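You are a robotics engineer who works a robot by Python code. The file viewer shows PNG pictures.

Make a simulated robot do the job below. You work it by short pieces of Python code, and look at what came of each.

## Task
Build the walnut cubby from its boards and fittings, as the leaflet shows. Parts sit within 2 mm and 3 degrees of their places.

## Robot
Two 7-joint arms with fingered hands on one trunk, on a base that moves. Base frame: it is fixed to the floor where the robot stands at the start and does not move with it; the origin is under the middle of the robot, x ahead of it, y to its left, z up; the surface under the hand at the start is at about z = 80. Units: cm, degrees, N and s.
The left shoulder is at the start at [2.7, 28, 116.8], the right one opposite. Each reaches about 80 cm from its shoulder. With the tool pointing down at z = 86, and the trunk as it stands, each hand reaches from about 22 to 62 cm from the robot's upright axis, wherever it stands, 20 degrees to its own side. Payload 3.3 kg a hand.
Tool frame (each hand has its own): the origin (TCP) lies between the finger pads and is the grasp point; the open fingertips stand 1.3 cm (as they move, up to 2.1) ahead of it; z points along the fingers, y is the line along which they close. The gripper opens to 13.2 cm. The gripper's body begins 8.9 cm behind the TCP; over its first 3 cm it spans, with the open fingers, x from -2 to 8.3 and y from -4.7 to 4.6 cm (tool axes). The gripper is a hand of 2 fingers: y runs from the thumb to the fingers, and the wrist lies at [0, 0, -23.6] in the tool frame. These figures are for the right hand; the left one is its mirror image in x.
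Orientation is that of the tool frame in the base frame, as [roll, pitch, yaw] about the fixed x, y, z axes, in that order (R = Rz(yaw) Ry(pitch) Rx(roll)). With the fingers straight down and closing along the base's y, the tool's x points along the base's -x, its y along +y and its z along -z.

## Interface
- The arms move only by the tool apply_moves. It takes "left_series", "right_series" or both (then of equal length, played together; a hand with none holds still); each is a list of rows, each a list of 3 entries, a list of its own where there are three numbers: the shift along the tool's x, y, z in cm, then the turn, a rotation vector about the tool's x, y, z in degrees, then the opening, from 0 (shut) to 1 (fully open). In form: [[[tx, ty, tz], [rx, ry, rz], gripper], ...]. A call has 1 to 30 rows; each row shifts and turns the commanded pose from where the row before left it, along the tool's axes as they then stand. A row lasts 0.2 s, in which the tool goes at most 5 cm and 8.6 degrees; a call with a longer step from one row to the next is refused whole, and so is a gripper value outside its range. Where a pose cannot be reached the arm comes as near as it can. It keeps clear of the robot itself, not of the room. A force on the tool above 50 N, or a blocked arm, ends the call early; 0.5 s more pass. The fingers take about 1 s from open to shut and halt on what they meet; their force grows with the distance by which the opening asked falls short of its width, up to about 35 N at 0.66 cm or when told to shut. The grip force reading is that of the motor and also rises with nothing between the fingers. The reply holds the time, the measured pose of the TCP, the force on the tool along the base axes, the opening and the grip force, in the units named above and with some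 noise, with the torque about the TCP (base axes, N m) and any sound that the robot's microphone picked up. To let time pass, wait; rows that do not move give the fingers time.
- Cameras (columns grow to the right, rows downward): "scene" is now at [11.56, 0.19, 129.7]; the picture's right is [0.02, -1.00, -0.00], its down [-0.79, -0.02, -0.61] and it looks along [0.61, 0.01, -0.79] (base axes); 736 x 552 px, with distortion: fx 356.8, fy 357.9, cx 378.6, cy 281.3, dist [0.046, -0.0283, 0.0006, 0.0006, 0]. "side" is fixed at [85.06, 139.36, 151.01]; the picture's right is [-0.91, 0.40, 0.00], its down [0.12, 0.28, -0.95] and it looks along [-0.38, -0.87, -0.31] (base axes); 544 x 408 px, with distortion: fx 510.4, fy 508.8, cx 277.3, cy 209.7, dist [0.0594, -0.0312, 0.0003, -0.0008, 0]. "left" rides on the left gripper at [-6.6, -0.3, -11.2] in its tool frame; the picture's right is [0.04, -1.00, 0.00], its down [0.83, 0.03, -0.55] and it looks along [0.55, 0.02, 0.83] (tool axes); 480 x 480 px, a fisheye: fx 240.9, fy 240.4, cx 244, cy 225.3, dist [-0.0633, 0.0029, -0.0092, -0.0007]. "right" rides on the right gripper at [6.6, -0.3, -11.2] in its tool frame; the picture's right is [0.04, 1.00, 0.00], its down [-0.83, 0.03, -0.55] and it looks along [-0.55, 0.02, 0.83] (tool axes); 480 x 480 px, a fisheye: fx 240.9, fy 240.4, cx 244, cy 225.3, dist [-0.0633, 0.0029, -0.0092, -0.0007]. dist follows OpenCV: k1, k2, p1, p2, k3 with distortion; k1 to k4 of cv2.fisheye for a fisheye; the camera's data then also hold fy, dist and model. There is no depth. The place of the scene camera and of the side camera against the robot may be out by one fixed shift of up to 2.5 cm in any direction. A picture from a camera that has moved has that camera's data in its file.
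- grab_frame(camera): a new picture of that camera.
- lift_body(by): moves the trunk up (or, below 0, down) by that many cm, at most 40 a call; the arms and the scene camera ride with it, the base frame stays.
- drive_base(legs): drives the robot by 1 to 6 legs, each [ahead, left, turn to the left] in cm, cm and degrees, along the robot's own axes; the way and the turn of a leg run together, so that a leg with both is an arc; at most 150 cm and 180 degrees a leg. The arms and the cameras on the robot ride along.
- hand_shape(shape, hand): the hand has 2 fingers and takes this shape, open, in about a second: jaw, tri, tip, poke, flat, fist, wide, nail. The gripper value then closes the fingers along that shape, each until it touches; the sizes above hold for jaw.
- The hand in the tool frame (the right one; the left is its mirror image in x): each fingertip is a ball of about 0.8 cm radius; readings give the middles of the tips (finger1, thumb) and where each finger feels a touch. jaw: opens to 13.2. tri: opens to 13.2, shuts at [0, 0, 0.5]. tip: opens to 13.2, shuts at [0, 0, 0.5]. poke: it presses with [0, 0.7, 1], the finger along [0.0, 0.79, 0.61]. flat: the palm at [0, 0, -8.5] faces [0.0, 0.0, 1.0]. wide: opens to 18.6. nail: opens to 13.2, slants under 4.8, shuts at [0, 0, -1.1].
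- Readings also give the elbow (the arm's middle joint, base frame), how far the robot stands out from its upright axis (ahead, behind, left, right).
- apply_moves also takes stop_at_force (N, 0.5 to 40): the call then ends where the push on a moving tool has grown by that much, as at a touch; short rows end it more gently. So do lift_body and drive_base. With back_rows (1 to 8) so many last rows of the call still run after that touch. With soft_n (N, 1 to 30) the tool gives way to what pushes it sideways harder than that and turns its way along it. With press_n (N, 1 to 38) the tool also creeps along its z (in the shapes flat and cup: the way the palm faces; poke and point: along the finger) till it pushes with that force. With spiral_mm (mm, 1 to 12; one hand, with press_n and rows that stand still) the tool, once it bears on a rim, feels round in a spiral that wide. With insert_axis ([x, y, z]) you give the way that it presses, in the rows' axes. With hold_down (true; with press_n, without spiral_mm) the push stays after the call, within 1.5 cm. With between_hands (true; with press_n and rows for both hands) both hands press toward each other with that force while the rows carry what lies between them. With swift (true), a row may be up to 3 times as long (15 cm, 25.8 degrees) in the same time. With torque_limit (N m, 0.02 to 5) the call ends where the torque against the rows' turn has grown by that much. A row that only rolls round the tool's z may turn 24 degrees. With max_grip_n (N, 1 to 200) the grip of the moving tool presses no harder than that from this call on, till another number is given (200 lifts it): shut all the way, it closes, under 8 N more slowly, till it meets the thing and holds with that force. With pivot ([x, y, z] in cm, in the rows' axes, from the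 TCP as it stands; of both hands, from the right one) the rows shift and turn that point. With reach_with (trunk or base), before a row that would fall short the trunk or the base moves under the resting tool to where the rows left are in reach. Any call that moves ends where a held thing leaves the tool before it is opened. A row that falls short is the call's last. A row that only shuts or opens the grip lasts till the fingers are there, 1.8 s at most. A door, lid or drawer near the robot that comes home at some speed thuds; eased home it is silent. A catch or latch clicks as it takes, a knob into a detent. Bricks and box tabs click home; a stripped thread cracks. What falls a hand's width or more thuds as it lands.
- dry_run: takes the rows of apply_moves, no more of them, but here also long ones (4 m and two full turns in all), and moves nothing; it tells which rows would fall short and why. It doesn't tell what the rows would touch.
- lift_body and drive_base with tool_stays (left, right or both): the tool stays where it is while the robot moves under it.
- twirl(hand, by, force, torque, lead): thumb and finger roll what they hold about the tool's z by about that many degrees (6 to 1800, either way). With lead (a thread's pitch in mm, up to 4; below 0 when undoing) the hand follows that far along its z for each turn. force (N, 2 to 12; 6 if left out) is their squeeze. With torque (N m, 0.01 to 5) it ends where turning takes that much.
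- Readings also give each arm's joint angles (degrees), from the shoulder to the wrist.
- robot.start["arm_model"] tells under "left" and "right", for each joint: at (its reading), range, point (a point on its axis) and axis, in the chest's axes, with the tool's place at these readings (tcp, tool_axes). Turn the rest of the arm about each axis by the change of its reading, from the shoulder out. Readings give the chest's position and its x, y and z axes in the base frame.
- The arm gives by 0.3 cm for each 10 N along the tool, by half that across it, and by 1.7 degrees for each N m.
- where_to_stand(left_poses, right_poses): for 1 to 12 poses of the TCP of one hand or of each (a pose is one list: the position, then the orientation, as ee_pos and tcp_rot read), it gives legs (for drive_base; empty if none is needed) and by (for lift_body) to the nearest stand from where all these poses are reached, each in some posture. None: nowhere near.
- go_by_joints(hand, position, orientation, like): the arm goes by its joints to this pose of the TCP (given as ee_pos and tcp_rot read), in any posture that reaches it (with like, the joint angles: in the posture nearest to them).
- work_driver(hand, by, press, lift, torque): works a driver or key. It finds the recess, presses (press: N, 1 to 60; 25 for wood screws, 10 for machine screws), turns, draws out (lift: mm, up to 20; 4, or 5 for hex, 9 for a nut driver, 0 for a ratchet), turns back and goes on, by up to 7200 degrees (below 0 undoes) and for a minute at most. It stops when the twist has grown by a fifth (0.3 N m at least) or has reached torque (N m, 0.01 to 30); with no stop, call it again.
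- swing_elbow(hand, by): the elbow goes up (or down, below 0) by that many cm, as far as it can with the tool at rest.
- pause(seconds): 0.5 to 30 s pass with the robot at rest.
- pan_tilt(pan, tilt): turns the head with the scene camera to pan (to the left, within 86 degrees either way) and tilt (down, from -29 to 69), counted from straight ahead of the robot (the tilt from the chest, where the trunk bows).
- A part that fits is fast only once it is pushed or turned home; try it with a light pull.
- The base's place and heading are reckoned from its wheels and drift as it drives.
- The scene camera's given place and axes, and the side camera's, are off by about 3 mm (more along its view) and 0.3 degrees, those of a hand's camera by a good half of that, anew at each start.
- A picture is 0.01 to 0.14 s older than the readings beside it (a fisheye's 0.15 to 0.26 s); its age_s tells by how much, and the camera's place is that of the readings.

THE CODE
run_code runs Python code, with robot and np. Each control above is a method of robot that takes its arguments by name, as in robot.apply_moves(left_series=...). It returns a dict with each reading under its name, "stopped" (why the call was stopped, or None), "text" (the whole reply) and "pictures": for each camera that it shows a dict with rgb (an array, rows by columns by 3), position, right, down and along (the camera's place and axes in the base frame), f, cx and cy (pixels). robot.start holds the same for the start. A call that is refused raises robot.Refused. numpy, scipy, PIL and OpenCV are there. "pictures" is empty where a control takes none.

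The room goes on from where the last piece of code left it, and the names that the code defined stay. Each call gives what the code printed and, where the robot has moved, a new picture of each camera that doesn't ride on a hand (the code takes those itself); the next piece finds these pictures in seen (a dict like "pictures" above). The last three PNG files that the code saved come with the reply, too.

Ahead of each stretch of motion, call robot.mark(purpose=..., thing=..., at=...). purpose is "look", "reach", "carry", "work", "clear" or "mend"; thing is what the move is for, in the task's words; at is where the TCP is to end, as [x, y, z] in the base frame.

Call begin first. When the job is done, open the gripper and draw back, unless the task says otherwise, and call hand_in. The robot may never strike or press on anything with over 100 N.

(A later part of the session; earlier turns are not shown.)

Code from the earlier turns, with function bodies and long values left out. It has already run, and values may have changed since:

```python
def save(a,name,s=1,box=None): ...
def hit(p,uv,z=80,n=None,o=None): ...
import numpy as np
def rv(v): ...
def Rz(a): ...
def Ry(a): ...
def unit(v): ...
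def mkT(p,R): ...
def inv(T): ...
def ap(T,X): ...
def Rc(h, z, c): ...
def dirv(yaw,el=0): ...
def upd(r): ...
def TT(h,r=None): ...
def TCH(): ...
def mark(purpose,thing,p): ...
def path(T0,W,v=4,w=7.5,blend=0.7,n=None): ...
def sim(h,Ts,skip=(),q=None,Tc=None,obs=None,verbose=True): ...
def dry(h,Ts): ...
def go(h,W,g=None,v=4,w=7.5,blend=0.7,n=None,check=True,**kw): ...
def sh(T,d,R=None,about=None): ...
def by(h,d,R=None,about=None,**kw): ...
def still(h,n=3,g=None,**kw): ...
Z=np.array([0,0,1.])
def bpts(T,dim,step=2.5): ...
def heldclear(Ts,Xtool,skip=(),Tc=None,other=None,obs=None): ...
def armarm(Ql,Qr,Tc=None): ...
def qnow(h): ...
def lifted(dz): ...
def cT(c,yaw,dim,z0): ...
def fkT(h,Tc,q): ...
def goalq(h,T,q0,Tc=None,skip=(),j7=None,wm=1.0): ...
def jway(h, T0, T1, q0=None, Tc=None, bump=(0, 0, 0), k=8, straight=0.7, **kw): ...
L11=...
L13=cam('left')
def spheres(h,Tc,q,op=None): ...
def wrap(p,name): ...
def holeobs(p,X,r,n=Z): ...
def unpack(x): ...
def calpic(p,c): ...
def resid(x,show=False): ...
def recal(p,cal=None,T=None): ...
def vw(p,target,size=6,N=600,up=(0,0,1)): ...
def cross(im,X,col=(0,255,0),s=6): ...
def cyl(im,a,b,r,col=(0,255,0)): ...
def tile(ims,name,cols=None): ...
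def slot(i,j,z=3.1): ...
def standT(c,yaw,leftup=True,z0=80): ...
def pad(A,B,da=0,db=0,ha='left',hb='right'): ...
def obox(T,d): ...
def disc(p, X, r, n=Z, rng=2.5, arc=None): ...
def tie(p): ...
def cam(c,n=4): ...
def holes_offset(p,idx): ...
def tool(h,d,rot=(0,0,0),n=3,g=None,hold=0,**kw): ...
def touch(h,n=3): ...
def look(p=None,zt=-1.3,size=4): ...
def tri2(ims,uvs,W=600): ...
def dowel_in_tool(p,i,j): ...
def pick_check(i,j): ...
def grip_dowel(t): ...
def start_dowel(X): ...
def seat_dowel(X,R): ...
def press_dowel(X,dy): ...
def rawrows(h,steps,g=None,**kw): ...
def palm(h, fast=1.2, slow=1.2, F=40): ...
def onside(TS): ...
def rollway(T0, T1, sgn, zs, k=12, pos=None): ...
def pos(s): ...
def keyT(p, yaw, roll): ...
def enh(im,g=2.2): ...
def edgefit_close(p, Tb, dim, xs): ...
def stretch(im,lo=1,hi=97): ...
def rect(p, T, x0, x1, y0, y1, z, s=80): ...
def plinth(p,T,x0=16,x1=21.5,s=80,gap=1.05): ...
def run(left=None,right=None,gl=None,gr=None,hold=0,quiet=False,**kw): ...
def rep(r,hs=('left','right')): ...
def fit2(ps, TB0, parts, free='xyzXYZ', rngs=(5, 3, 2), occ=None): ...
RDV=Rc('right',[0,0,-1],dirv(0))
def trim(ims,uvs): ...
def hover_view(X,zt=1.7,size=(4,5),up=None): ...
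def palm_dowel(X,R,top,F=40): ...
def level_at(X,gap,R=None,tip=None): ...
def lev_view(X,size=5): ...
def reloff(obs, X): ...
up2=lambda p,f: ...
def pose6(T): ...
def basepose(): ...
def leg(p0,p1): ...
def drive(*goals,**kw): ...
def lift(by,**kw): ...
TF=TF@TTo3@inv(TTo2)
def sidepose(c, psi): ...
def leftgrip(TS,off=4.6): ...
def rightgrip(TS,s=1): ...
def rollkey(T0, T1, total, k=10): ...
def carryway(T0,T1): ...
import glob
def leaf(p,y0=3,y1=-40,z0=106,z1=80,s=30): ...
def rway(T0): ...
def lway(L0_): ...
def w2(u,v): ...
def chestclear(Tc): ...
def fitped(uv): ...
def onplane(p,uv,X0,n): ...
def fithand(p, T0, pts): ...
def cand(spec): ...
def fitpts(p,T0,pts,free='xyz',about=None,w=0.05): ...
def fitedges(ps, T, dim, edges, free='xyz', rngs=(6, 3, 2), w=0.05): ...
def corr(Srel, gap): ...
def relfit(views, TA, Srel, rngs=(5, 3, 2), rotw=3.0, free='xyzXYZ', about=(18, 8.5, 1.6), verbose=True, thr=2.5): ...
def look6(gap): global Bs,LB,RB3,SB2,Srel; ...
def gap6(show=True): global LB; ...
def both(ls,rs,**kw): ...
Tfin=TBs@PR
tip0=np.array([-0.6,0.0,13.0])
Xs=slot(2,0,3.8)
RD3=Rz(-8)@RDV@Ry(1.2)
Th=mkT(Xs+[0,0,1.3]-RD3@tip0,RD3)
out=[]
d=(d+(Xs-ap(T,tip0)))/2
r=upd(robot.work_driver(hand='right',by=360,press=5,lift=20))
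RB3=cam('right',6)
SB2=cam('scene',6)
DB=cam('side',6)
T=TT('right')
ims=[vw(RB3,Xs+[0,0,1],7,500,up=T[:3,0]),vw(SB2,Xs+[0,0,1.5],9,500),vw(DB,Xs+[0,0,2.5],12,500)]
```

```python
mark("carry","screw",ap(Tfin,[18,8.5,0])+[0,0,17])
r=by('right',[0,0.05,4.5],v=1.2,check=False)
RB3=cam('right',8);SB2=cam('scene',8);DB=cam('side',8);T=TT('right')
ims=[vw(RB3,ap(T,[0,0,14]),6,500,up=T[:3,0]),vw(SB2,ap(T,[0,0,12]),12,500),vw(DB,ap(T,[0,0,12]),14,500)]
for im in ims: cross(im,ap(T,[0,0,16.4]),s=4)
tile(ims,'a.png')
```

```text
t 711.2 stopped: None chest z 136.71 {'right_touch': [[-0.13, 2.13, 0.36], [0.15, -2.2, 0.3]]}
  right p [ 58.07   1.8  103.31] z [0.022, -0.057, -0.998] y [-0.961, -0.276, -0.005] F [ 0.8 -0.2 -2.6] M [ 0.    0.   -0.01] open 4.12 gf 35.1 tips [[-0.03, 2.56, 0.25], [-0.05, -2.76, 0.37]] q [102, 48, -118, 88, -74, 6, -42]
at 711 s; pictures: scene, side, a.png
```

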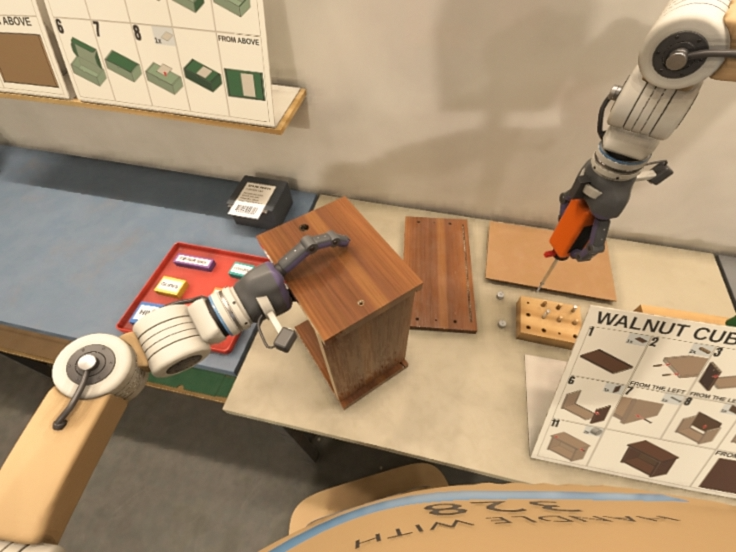

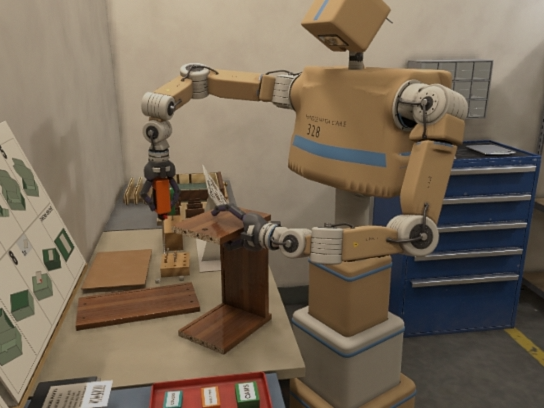

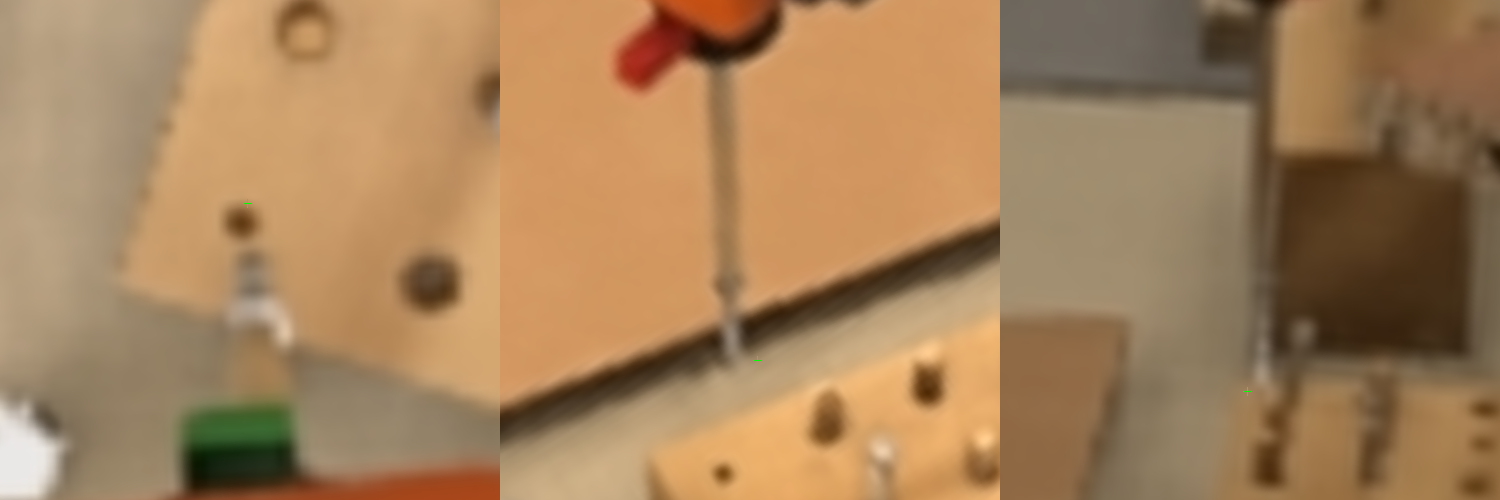

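```python
Xp=trim(ims[:2],[(250,250),(233,366)]);STIP2=ap(inv(T),Xp[0]);print(Xp,STIP2)
STIP2=np.array([STIP2[0],STIP2[1],16.4]);ax=unit(STIP2-[0.1,0.1,-8.9])
def vertical(camyaw,ax,f=0.8):
    R=Rc('right',-Z,dirv(camyaw));w=np.cross(ax,[0,0,1]);return R@rv(np.degrees(np.arcsin(np.linalg.norm(w)))*unit(w)*f)
RD4=vertical(-74,ax);print(RD4@ax)
Xh=ap(Tfin,[18,8.5,0]);Th=mkT(Xh+[0,0,1.5]-RD4@STIP2,RD4)
r=lift(10.4,tool_stays='left');rep(r)
T0=TT('right');W=[mkT([52,6,124],RD4),mkT([44,17,129.3],RD4),sh(Th,[0.8,-2.5,1.2]),Th]
B8=path(T0,W,v=3.5,blend=0.7);Qr,_,c_=sim('right',B8);print(Qr.round()[::3]);heldclear(B8,np.array([STIP2,[-0.3,0,8],[2,2,4],[-2,-2,4]]),other={'left':np.repeat(qnow('left')[None],len(B8),0)});print(dry('right',B8))
```

```text
(array([58.3 ,  1.5 , 87.19]), [array([-6.4,  5.1]), array([4.2, 0.7])]) [-0.63 -0.05 16.11]
[-0.    0.01 -1.  ]
chest [8.82, 20.64, 147.15] None
t 713.3 stopped: None chest z 147.15 {'right_touch': [[-0.07, 2.1, 0.29], [0.13, -2.18, 0.34]]}
  left p [ 44.04  36.9  109.03] z [0.701, -0.713, 0.002] y [0.0, 0.002, 1.0] F [ 0.5 -0.1 -0.1] M [ 0.01 -0.02  0.01] open 3.39 gf 0.0 tips [[-0.07, 2.55, 0.52], [-0.01, -2.54, 0.55]] q [24, 8, -35, 52, -44, 29, 0]
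  right p [ 58.06   1.81 113.59] z [0.022, -0.057, -0.998] y [-0.961, -0.276, -0.005] F [ 0.1 -0.5 -2.8] M [-0.02  0.02 -0.05] open 4.07 gf 35.1 tips [[-0.03, 2.56, 0.25], [-0.05, -2.76, 0.37]] q [92, 50, -100, 85, -84, -1, -46]
sim right n 15 err 0.0@12 clear 10.3 self@14 margin 1 j5@6 qend [ 118.   -3. -101.   91.  -79.   28.   13.]
[[  95.   49. -103.   87.  -83.    1.  -44.]
 [ 114.   47. -113.  104.  -83.   14.  -27.]
 [ 120.   38. -109.  112.  -83.   22.   -9.]
 [ 121.   23. -102.  110.  -82.   27.    5.]
 [ 119.    5. -100.   99.  -80.   28.   13.]]
held {'Lb': (3.1, 14), 'side': (1.5, 14)}
every row is in reach
right fingertips at the last pose, as now bent (base frame): [[39.9, 23.6, 127.4], [45.1, 24.0, 127.4]]
at 713 s; pictures: scene, side
```

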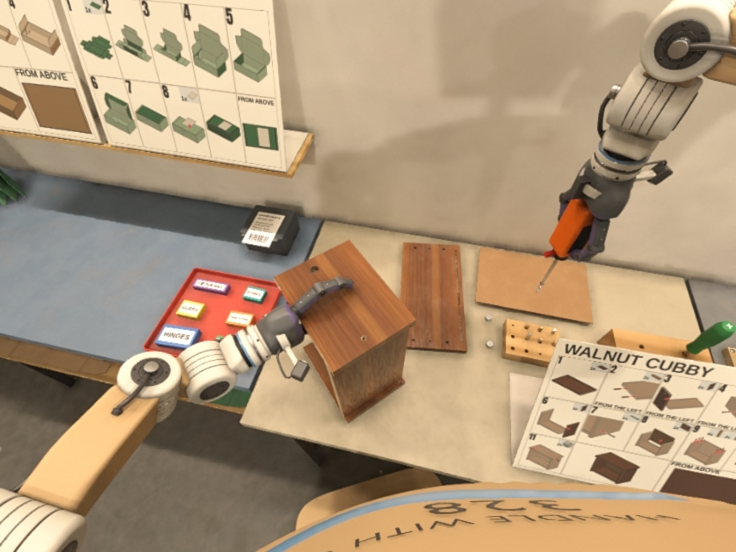

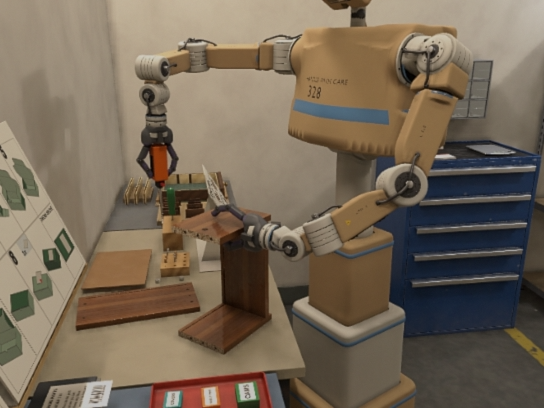

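```python
mark("carry","screw",Th[:3,3])
TL1=TT('left');Lp=TL1@mkT([0,0,0.2],np.eye(3))
r=run(right=B8,left=path(TL1,[Lp],n=3),gl=[0.26]*8+[0],hold=1)
RB3=cam('right',8);SB2=cam('scene',8);LB=cam('left',3);T=TT('right')
ims=[vw(RB3,Xh+[0,0,1],5,700,up=T[:3,0]),vw(SB2,Xh+[0,0,1.5],7,700)]
for im in ims: cross(im,ap(T,STIP2),s=4);cross(im,Xh,(255,0,0),4)
tile(ims,'a.png');save(up2(LB,1.3),'b.png')
```

```text
t 717.3 stopped: None chest z 147.28 {'left_touch': [[-0.06, 0.92, 0.45], [0.02, -0.62, 0.42]], 'right_touch': [[0.0, 2.09, 0.3], [0.09, -2.19, 0.2]]}
  left p [ 44.18  36.96 108.98] z [0.702, -0.712, 0.002] y [0.0, 0.002, 1.0] F [ 1.4 -0.5  0.4] M [0.02 0.06 0.05] open 1.25 gf 35.1 tips [[-0.03, 1.33, 0.4], [0.01, -1.16, 0.36]] q [25, 7, -35, 51, -44, 29, 0]
  right p [ 36.16  32.13 127.74] z [0.005, -0.024, -1.0] y [-0.961, -0.276, 0.002] F [ 0.1  0.  -2.9] M [0.02 0.01 0.02] open 4.07 gf 34.6 tips [[-0.03, 2.56, 0.25], [-0.08, -2.61, 0.3]] q [124, -3, -108, 96, -68, 32, 18]
at 718 s; pictures: scene, side, a.png, b.png
```

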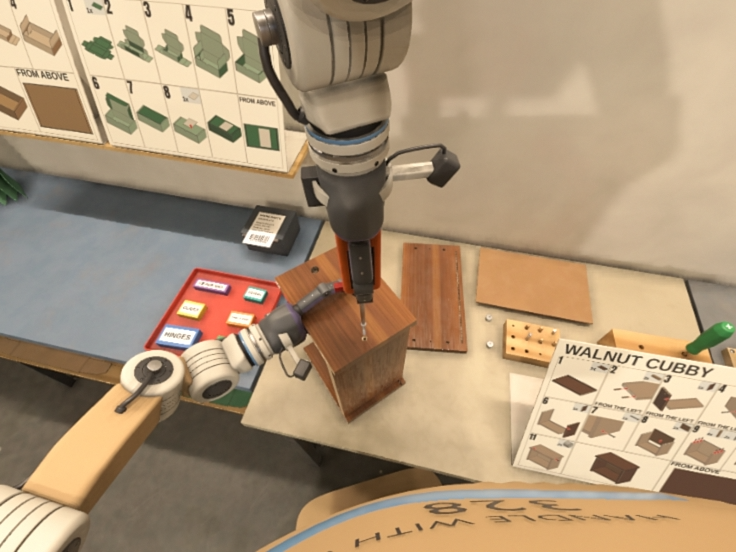

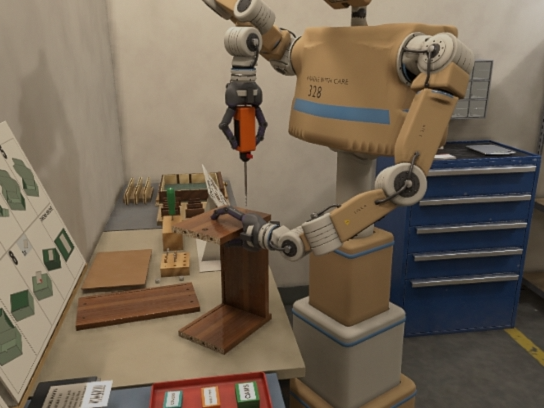

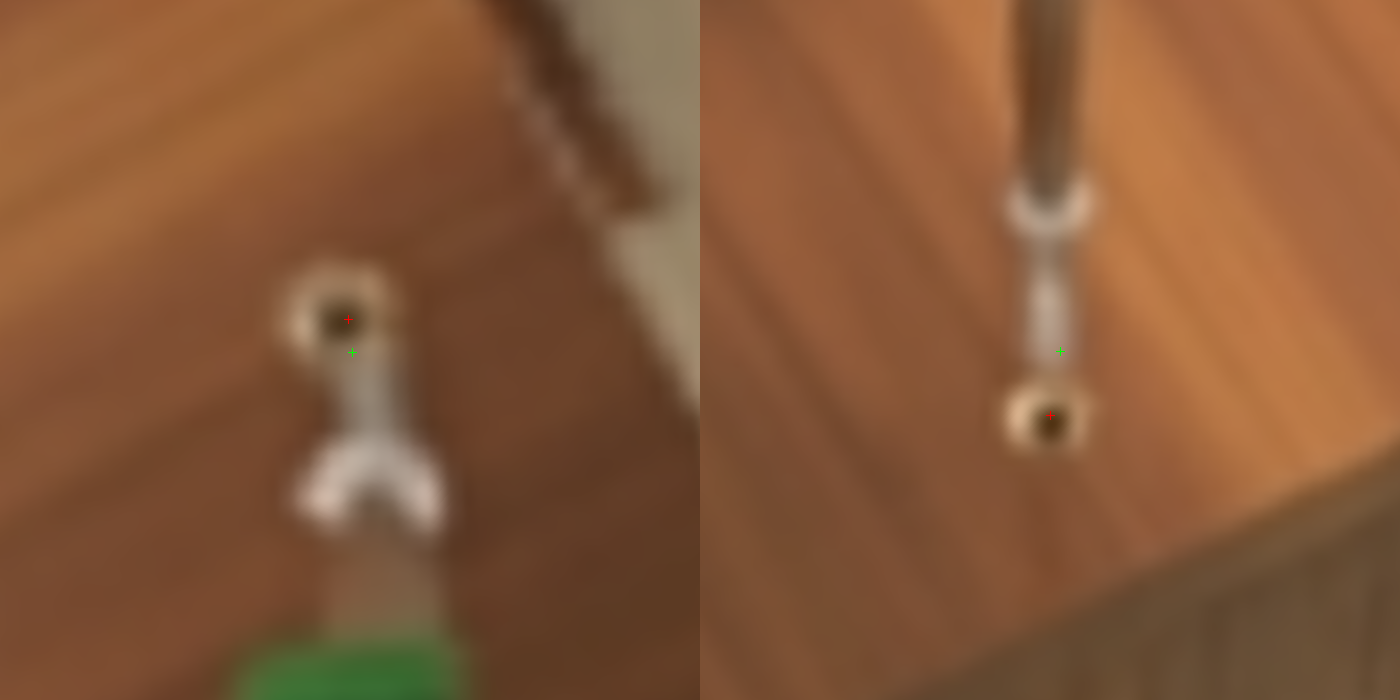

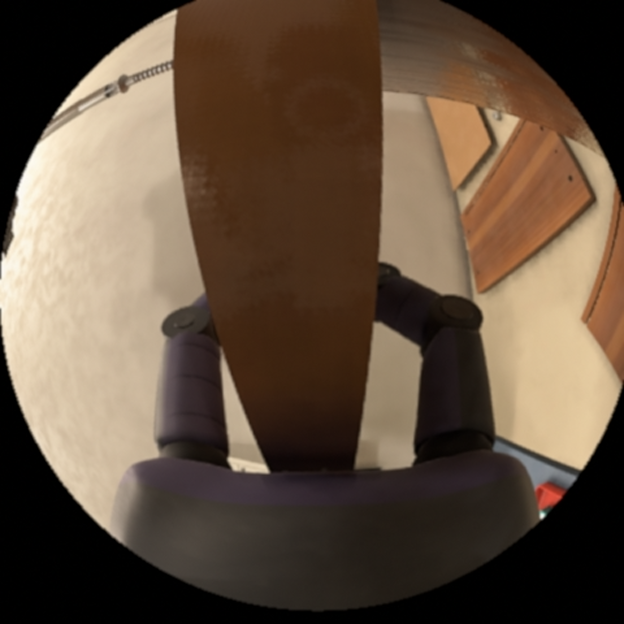

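```python
Xhd=trim(ims,[(372,495),(350,205)]);Xho=trim(ims,[(340,315),(347,417)]);print(Xhd,Xho)
axw=T[:3,:3]@ax;Xpt=Xhd[0]+3.8*axw;print('hole minus point',Xho[0]-Xpt)
d2=reloff([(ims[0],(360,None),(340,None)),(ims[1],(350,None),(347,None))],Xh+[0,0,0.7])
d=Xho[0]-Xpt;d[:2]=(d[:2]+d2[:2])/2;print(d)
assert np.abs(d[:2]).max()<0.4 and -2<d[2]<-1
r=by('right',d+[0,0,0.45],n=3,check=False,hold=1)
RB3=cam('right',8);SB2=cam('scene',8);T=TT('right')
ims=[vw(RB3,Xh+[0,0,1],5,700,up=T[:3,0]),vw(SB2,Xh+[0,0,1.5],7,700)]
tile(ims,'a.png')
```

```text
(array([ 36.  ,  32.44, 114.65]), [array([ 1.1, -2.2]), array([-1.4, -0.8])]) (array([ 36.15,  32.49, 109.66]), [array([-0.5,  1. ]), array([0.7, 0.4])])
hole minus point [ 0.14  0.03 -1.19]
offset [ 0.13  0.07 -0.  ] res [ 0. -0.]
[ 0.14  0.05 -1.19]
t 718.5 stopped: None chest z 147.28 {'left_touch': [[-0.06, 0.99, 0.4], [-0.03, -0.61, 0.48]], 'right_touch': [[-0.03, 2.03, 0.28], [-0.03, -2.2, 0.28]]}
  right p [ 36.22  32.11 126.91] z [0.005, -0.024, -1.0] y [-0.961, -0.277, 0.002] F [ 0.1 -0.3 -3.1] M [0.   0.   0.01] open 4.07 gf 34.9 tips [[-0.03, 2.56, 0.25], [-0.08, -2.61, 0.3]] q [123, -3, -108, 96, -68, 31, 18]
at 719 s; pictures: scene, side, a.png
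```

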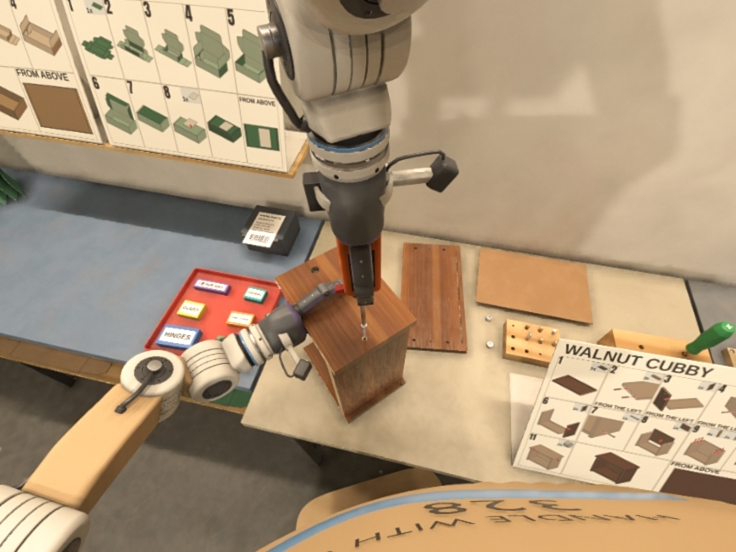

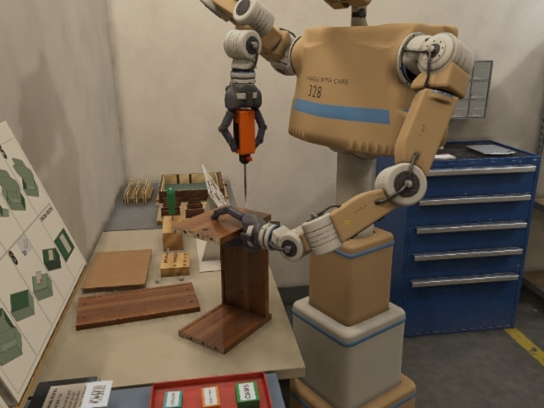

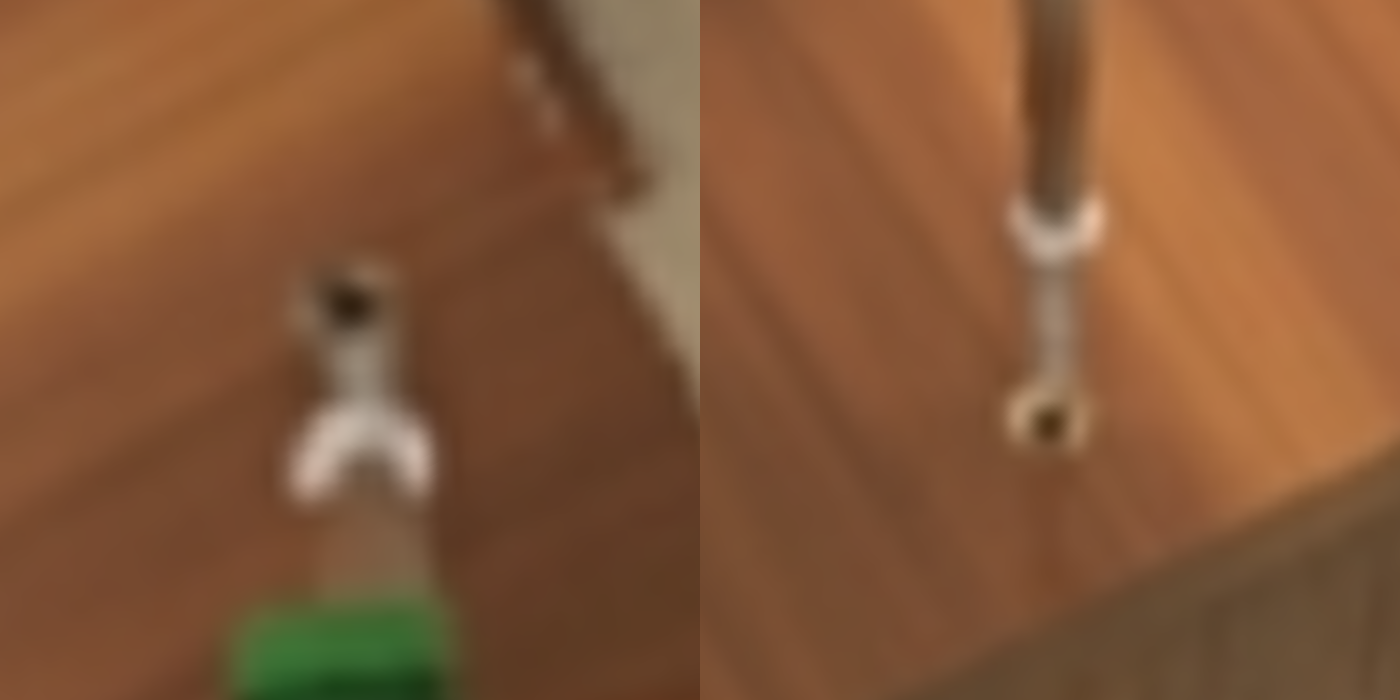

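```python
mark("work","screw",T[:3,3]-[0,0,4.2])
r=upd(robot.work_driver(hand='right',by=7200,press=25,lift=15));rep(r);print(r['text'][:300])
RB3=cam('right',8);SB2=cam('scene',8);DB=cam('side',8);T=TT('right');LB=cam('left',4)
ims=[vw(RB3,Xh+[0,0,0.5],5,500,up=T[:3,0]),vw(SB2,Xh+[0,0,1],7,500),vw(DB,Xh+[0,0,1.5],12,500)]
tile(ims,'a.png');save(up2(LB,1.6),'b.png')
```

```text
t 749.3 stopped: the driver has come to a stand: the screw is home, or wants a harder push chest z 147.28 {'left_touch': [[0.01, 0.9, 0.4], [0.02, -0.67, 0.46]], 'right_touch': [[-0.05, 2.05, 0.41], [0.15, -2.06, 0.27]], 'turned': 0.0}
  left p [ 44.14  37.01 109.01] z [0.701, -0.713, 0.002] y [0.0, 0.002, 1.0] F [ 1.2 -1.  -0.3] M [0.03 0.03 0.02] open 1.15 gf 34.2 tips [[-0.03, 1.33, 0.4], [0.03, -1.12, 0.44]] q [25, 7, -35, 51, -44, 29, 0]
  right p [ 36.17  33.09 122.8 ] z [0.014, -0.082, -0.997] y [-0.952, -0.306, 0.012] F [-0.3  0.3 -3.3] M [-0.04  0.02  0.  ] open 4.13 gf 34.5 tips [[0.06, 2.47, 0.37], [-0.08, -2.61, 0.3]] q [117, -9, -112, 90, -68, 29, 15]
clock: 749.3
left_ee_pos: [51.29, 26.9, 109.01]
left_tcp_rot: [89.9, 0.1, 32.5]
left_wrist_force: [1.0, -1.2, -0.3]
left_ft_torque: [0.03, 0.02, 0.02]
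left_opening: 1.15
left_grip_force: 34.2
left_shape: jaw
left_fingertips: [[-0.03, 1.33, 0.4], [0.03, -1.12, 0.44]]
left_touch: [[0.01, 0.9, 0.4], [0
at 749 s; pictures: scene, side, a.png, b.png
```

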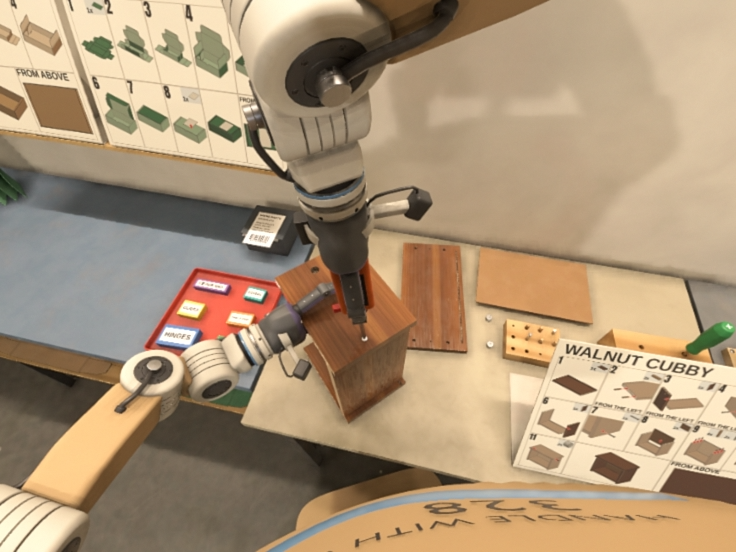

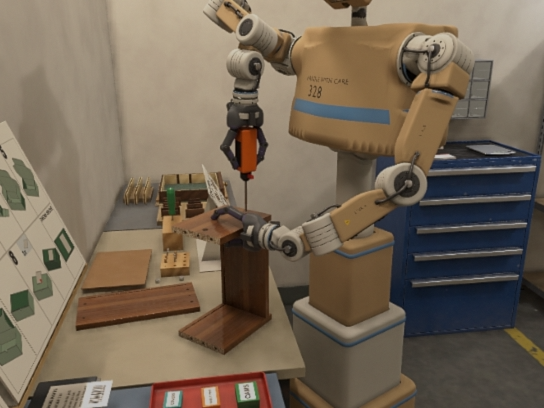

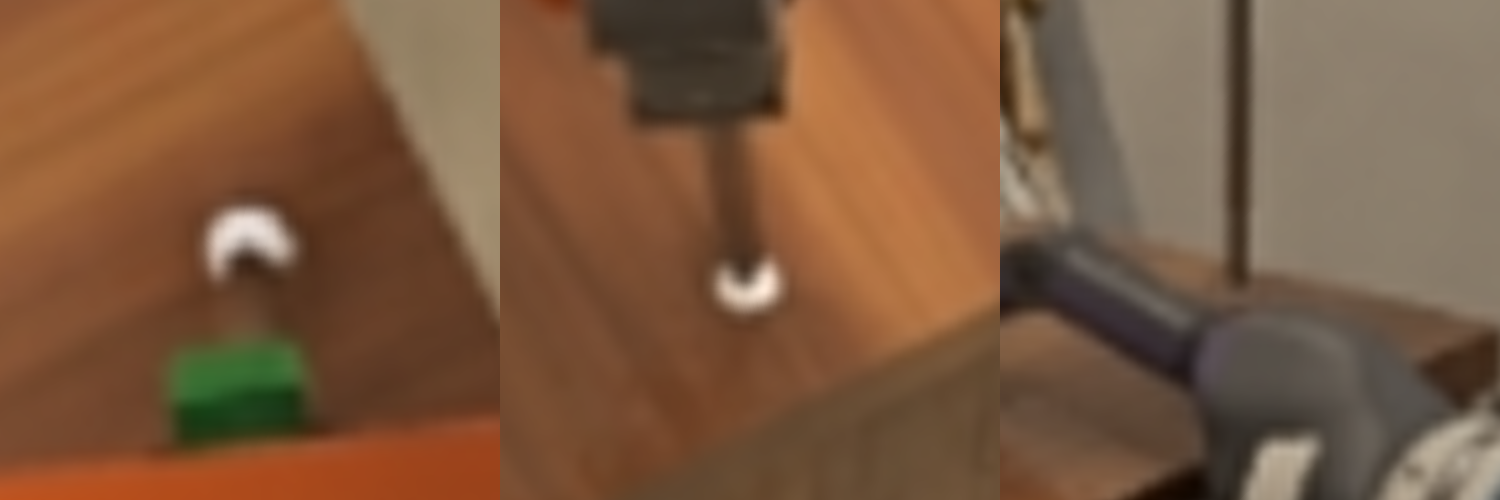

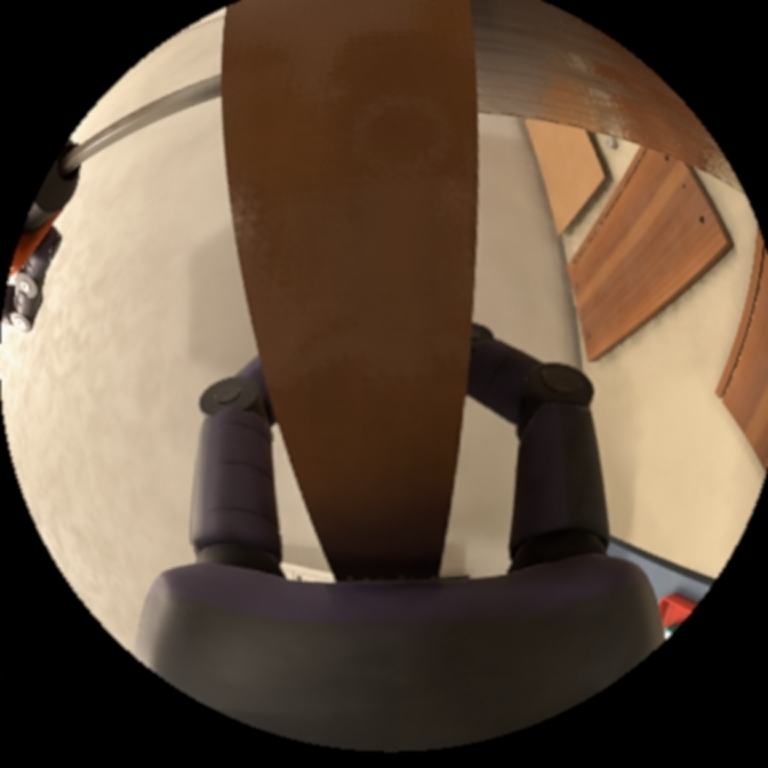

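```python
print('head',trim(ims[:2],[(250,247),(248,283)]),'hole was',Xho[0])
T0=TT('right');RD5=vertical(-6,ax);Tr=mkT([56.4,-23.55,104.3+10.2],RD5);Tr[:3,3]+=np.array([56.45,-23.55,0])-ap(Tr,tip0)*[1,1,0]-[0,0,0];print(Tr[:3,3])
mark("clear","screw",T0[:3,3]+[0,0,3])
r=by('right',[0,0,3],n=4,check=False,quiet=True)
RB3=cam('right',6);SB2=cam('scene',6);DB=cam('side',8)
ims=[vw(RB3,Xh,5,500,up=T[:3,0]),vw(SB2,Xh,6,500),vw(DB,Xh,8,500)];tile(ims,'a.png')
T0=TT('right');W=[mkT([43,20,126],T0[:3,:3]),mkT([52,0,121],Rz(35)@T0[:3,:3]),Tr]
B9=path(T0,W,blend=1.0);Qr,_,c_=sim('right',B9);print(Qr.round()[::3]);heldclear(B9,np.array([tip0,[-0.3,0,8],[2,2,4],[-2,-2,4]]))
mark("carry","electric driver",[56.4,-23.6,93.5])
r=go('right',W,blend=1.0)
r=lift(-10.2,tool_stays='left');rep(r)
RB3=cam('right',6);T=TT('right');im=vw(RB3,[56.45,-23.55,89],6,700,up=T[:3,0]);cross(im,ap(T,tip0),s=4);cross(im,[56.45,-23.55,88],(255,0,0),4);save(im['rgb'],'b.png')
```

```text
head (array([ 36.06,  32.49, 109.86]), [array([ 0.9, -2.1]), array([-1.5, -0.7])]) hole was [ 36.15  32.49 109.66]
[ 56.76 -23.52 114.5 ]
sim right n 17 err 0.0@16 clear 9.8 self@0 margin 1 j3@13 qend [ 125.   76. -146.   72.  -71.   13. -154.]
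[[ 121.   -6. -111.   91.  -70.   32.   13.]
 [ 123.   15. -115.  108.  -70.   26.    6.]
 [ 126.   34. -125.  117.  -70.   19.  -22.]
 [ 129.   53. -137.  115.  -71.   11.  -62.]
 [ 133.   70. -146.  102.  -73.    7. -105.]
 [ 128.   77. -146.   77.  -72.   11. -149.]]
held {'drv': (-1.0, 16), 'Lb': (4.6, 0), 'side': (3.0, 0)}
t 754.5 stopped: None chest z 147.24 {'left_touch': [[-0.01, 1.01, 0.53], [-0.03, -0.63, 0.41]], 'right_touch': [[0.08, 2.08, 0.43], [0.02, -2.18, 0.41]]}
  right p [ 56.84 -23.69 114.37] z [0.024, -0.008, -1.0] y [-0.108, -0.994, 0.005] F [ 0.1  0.4 -2.7] M [-0.03 -0.04 -0.02] open 4.08 gf 34.9 tips [[0.06, 2.47, 0.37], [-0.08, -2.61, 0.3]] q [120, 79, -135, 73, -75, 9, -156]
chest [8.85, 20.59, 137.25] None
t 756.5 stopped: None chest z 137.25 {'left_touch': [[-0.01, 0.99, 0.39], [-0.01, -0.7, 0.38]], 'right_touch': [[-0.04, 2.15, 0.42], [0.0, -2.2, 0.37]]}
  left p [ 44.22  36.85 109.09] z [0.701, -0.713, -0.003] y [0.005, -0.0, 1.0] F [0.  0.3 0.4] M [0.05 0.01 0.01] open 1.18 gf 35.2 tips [[-0.03, 1.33, 0.4], [0.0, -1.22, 0.4]] q [19, 11, -25, 83, -47, 9, 16]
  right p [ 56.96 -23.77 104.14] z [0.025, -0.008, -1.0] y [-0.108, -0.994, 0.005] F [ 0.5 -0.4 -2.5] M [0.01 0.   0.  ] open 4.07 gf 34.8 tips [[0.06, 2.47, 0.37], [-0.08, -2.61, 0.3]] q [86, 81, -91, 69, -84, 0, -161]
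at 757 s; pictures: scene, side, a.png, b.png
```

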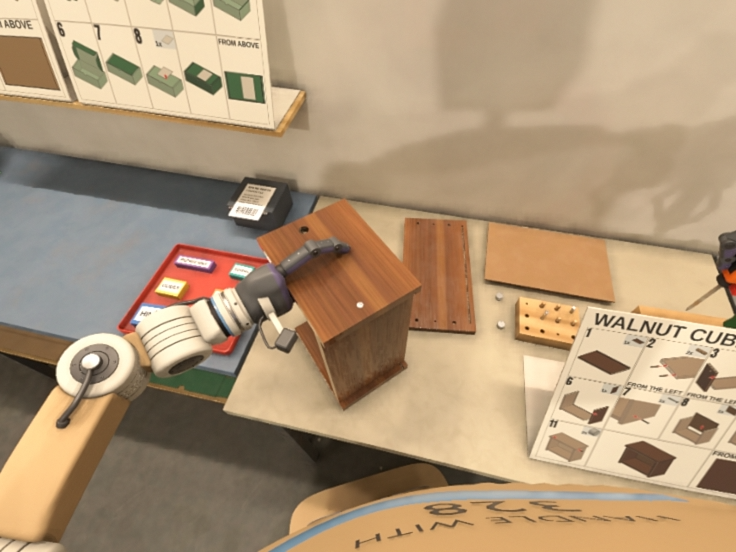

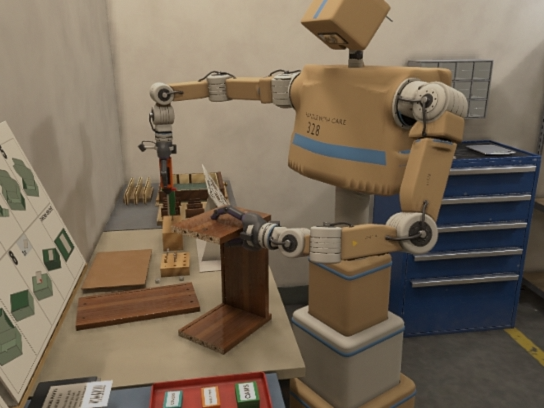

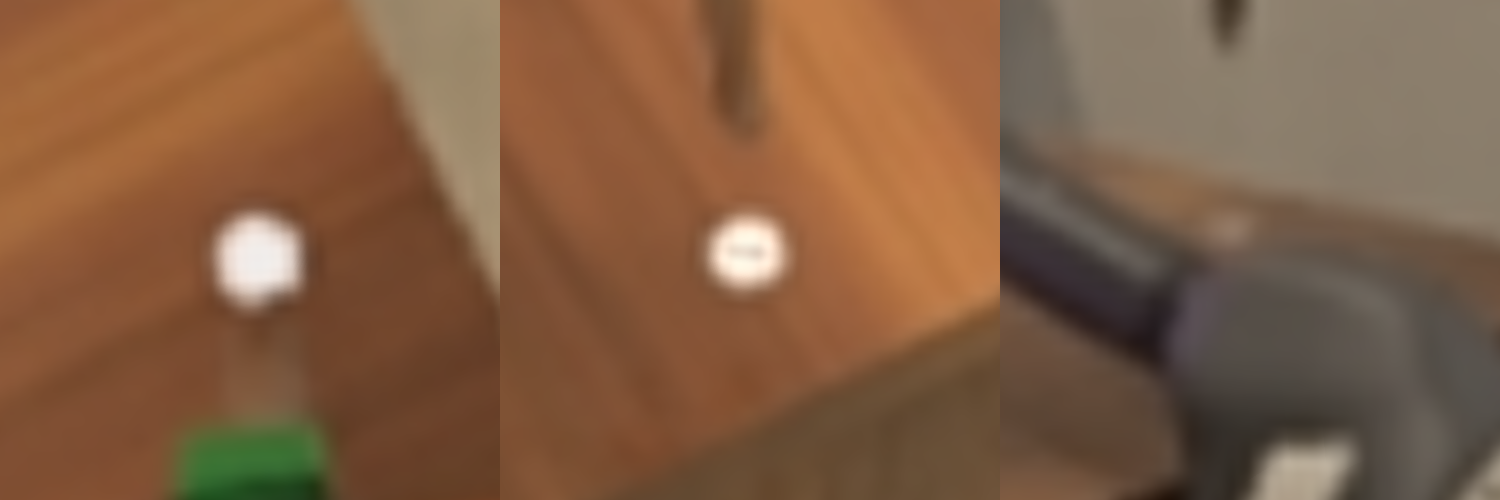

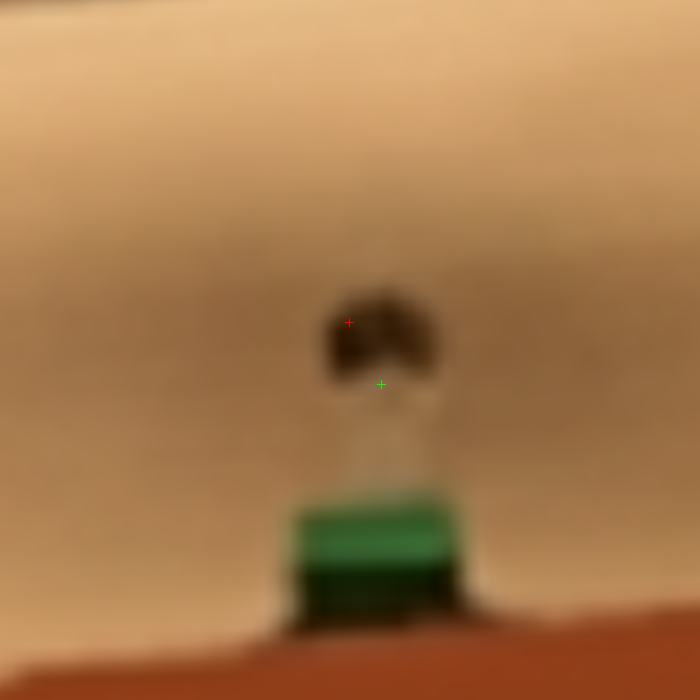

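```python
Xho2=hit(im,(382,345),88.0);Xt=hit(im,(388,365),ap(T,tip0)[2]);print(Xho2,Xt,ap(inv(T),Xt))
d=Xho2-Xt;d[2]=0
T1=sh(T,d+[0,0,-1.5]);T2=T1.copy();T2[2,3]=93.4
r=go('right',[T1,T2],v=1.0,blend=0.2,stop_at_force=7,check=False)
save(up2(cam('right',2),1.4),'b.png')
```

```text
[ 56.2  -23.82  88.  ] [ 56.85 -23.87  91.13] [-0.44  0.05 13.  ]
t 761.8 stopped: stopped in row 13 (right hand): the force on the tool changed by as much as was asked; the commanded pose now lies on the row's line, as far along as the tool got chest z 137.26 {'left_touch': [[-0.02, 0.97, 0.49], [0.01, -0.7, 0.43]], 'right_touch': [[0.02, 2.05, 0.43], [0.08, -2.23, 0.28]]}
  right p [ 56.22 -23.56  93.65] z [0.024, -0.01, -1.0] y [-0.106, -0.994, 0.007] F [-1.9  0.4 -3.3] M [0.   0.09 0.  ] open 4.06 gf 34.6 tips [[0.06, 2.47, 0.37], [-0.08, -2.61, 0.3]] q [68, 76, -96, 65, -61, 6, -158]
at 762 s; pictures: scene, side, b.png
```

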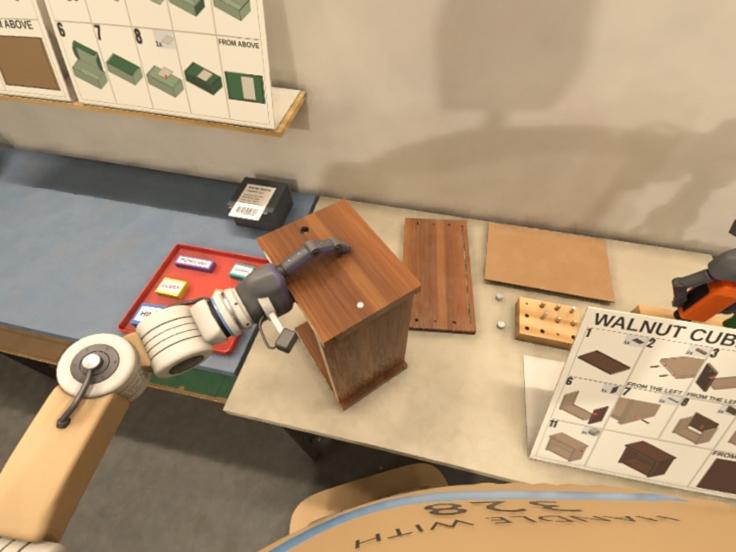

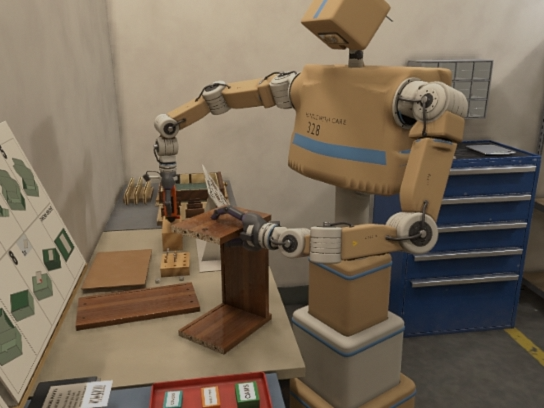

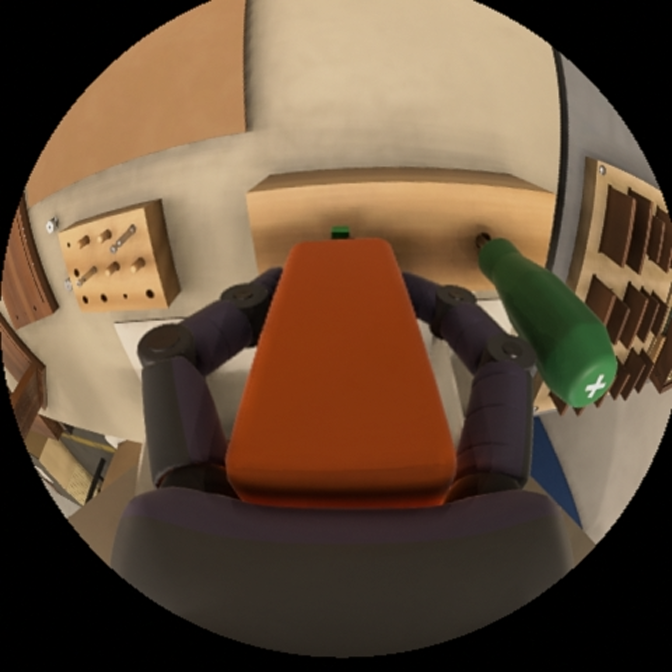

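```python
T=TT('right');mark("clear","electric driver",T[:3,3]+[0,0,12])
r=by('right',[0,0,-0.12],n=1,check=False,quiet=True)
r=still('right',1,g=0.43,quiet=True)
r=go('right',[sh(T,[0,0,12.3])],v=3.5,check=False)
RB3=cam('right',6);SB2=cam('scene',6);DB=cam('side',10)
import json
L_=[]
for f_ in sorted(glob.glob('pics/*.json')):
    j=json.load(open(f_));L_.append((f_,j))
print(L_[-1][1].keys())
lowc=[(f_,np.round(ap(inv(TF),j['position']),1).tolist()) for f_,j in L_ if 'position' in j and j['position'][2]<93 and j['position'][2]>70]
seenp=set()
for f_,p_ in lowc:
    k_=tuple(np.round(np.array(p_)/2));
    if k_ not in seenp: print(f_,p_);seenp.add(k_)
save(up2(RB3,1.6),'b.png')
```

```text
t 765.3 stopped: stopped in row 5 (right hand): the held thing left the tool; the commanded pose is now the measured one chest z 136.91 {'left_touch': [[-0.03, 0.95, 0.4], [0.0, -0.75, 0.42]]}
  right p [ 56.08 -23.78 105.16] z [0.024, -0.006, -1.0] y [-0.106, -0.994, 0.003] F [0.1 0.4 0.1] M [0.01 0.   0.  ] open 5.57 gf 0.0 tips [[-0.04, 3.59, 0.52], [0.02, -3.69, 0.51]] q [103, 83, -107, 73, -84, 2, -158]
dict_keys(['position', 'right', 'down', 'along', 'f', 'cx', 'cy', 'fy', 'dist', 'model', 'age_s'])
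pics/1016_left.json [33.5, 40.3, 92.1]
pics/1040_left.json [32.8, 39.8, 92.5]
pics/1462_right.json [-26.0, 77.1, 88.0]
pics/1480_scene.json [-48.0, 52.9, 86.1]
pics/1709_right.json [70.0, -22.8, 92.1]
pics/1795_right.json [67.9, 1.9, 89.3]
pics/230_left.json [26.0, 45.4, 91.3]
pics/257_left.json [27.7, 44.0, 88.4]
pics/264_left.json [38.3, 36.3, 88.3]
at 765 s; pictures: scene, side, b.png
```

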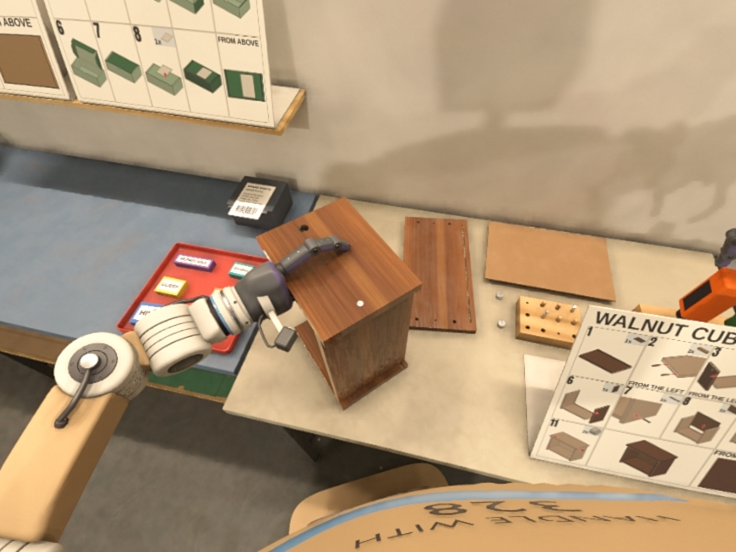

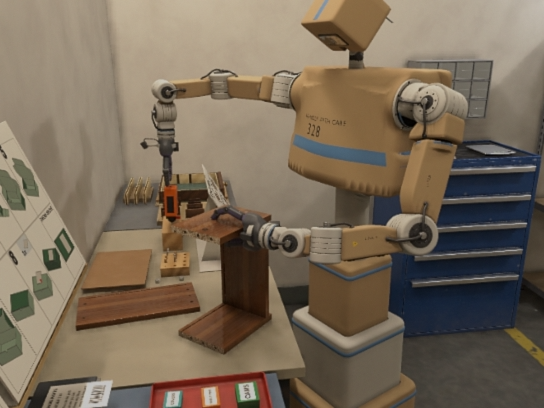

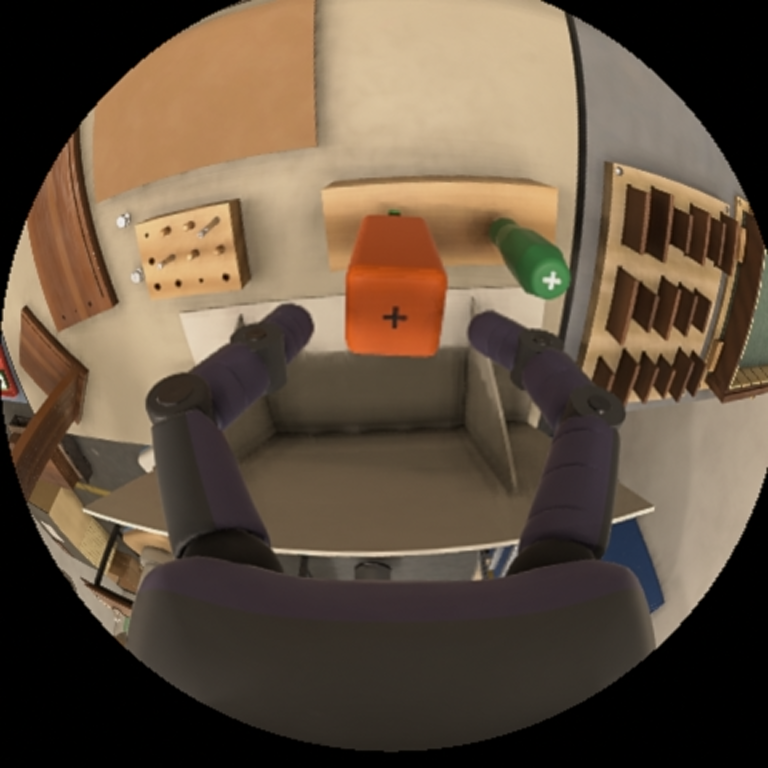

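```python
from PIL import Image
def loadpic(n,navg=1):
    f_=glob.glob('pics/%s_*.json'%n)[0];j=json.load(open(f_));nm=f_.split('_')[1][:-5]
    p={k:(np.array(v) if isinstance(v,list) else v) for k,v in j.items()};p['rgb']=np.array(Image.open(f_[:-5]+'.png').convert('RGB'))
    p['raw']={k:p[k].copy() for k in ('position','right','down','along')};p['name']=nm;p['TF']=TF.copy();return recal(p)
def gam(im,g=0.5):
    im=dict(im);im['rgb']=(255*(im['rgb']/255.)**g).astype(np.uint8);return im
A_=[gam(vw(L13,[72,4,81],26,750)),gam(vw(L11,[70,0,81],30,750)),gam(vw(DB,[72,8,81],26,750)),gam(vw(SB2,[66,-3,81],32,750))]
for a in A_: a['rgb']=np.ascontiguousarray(a['rgb'][175:575])
tile(A_,'a.png',2)
```

```text
at 765 s; pictures: a.png
```

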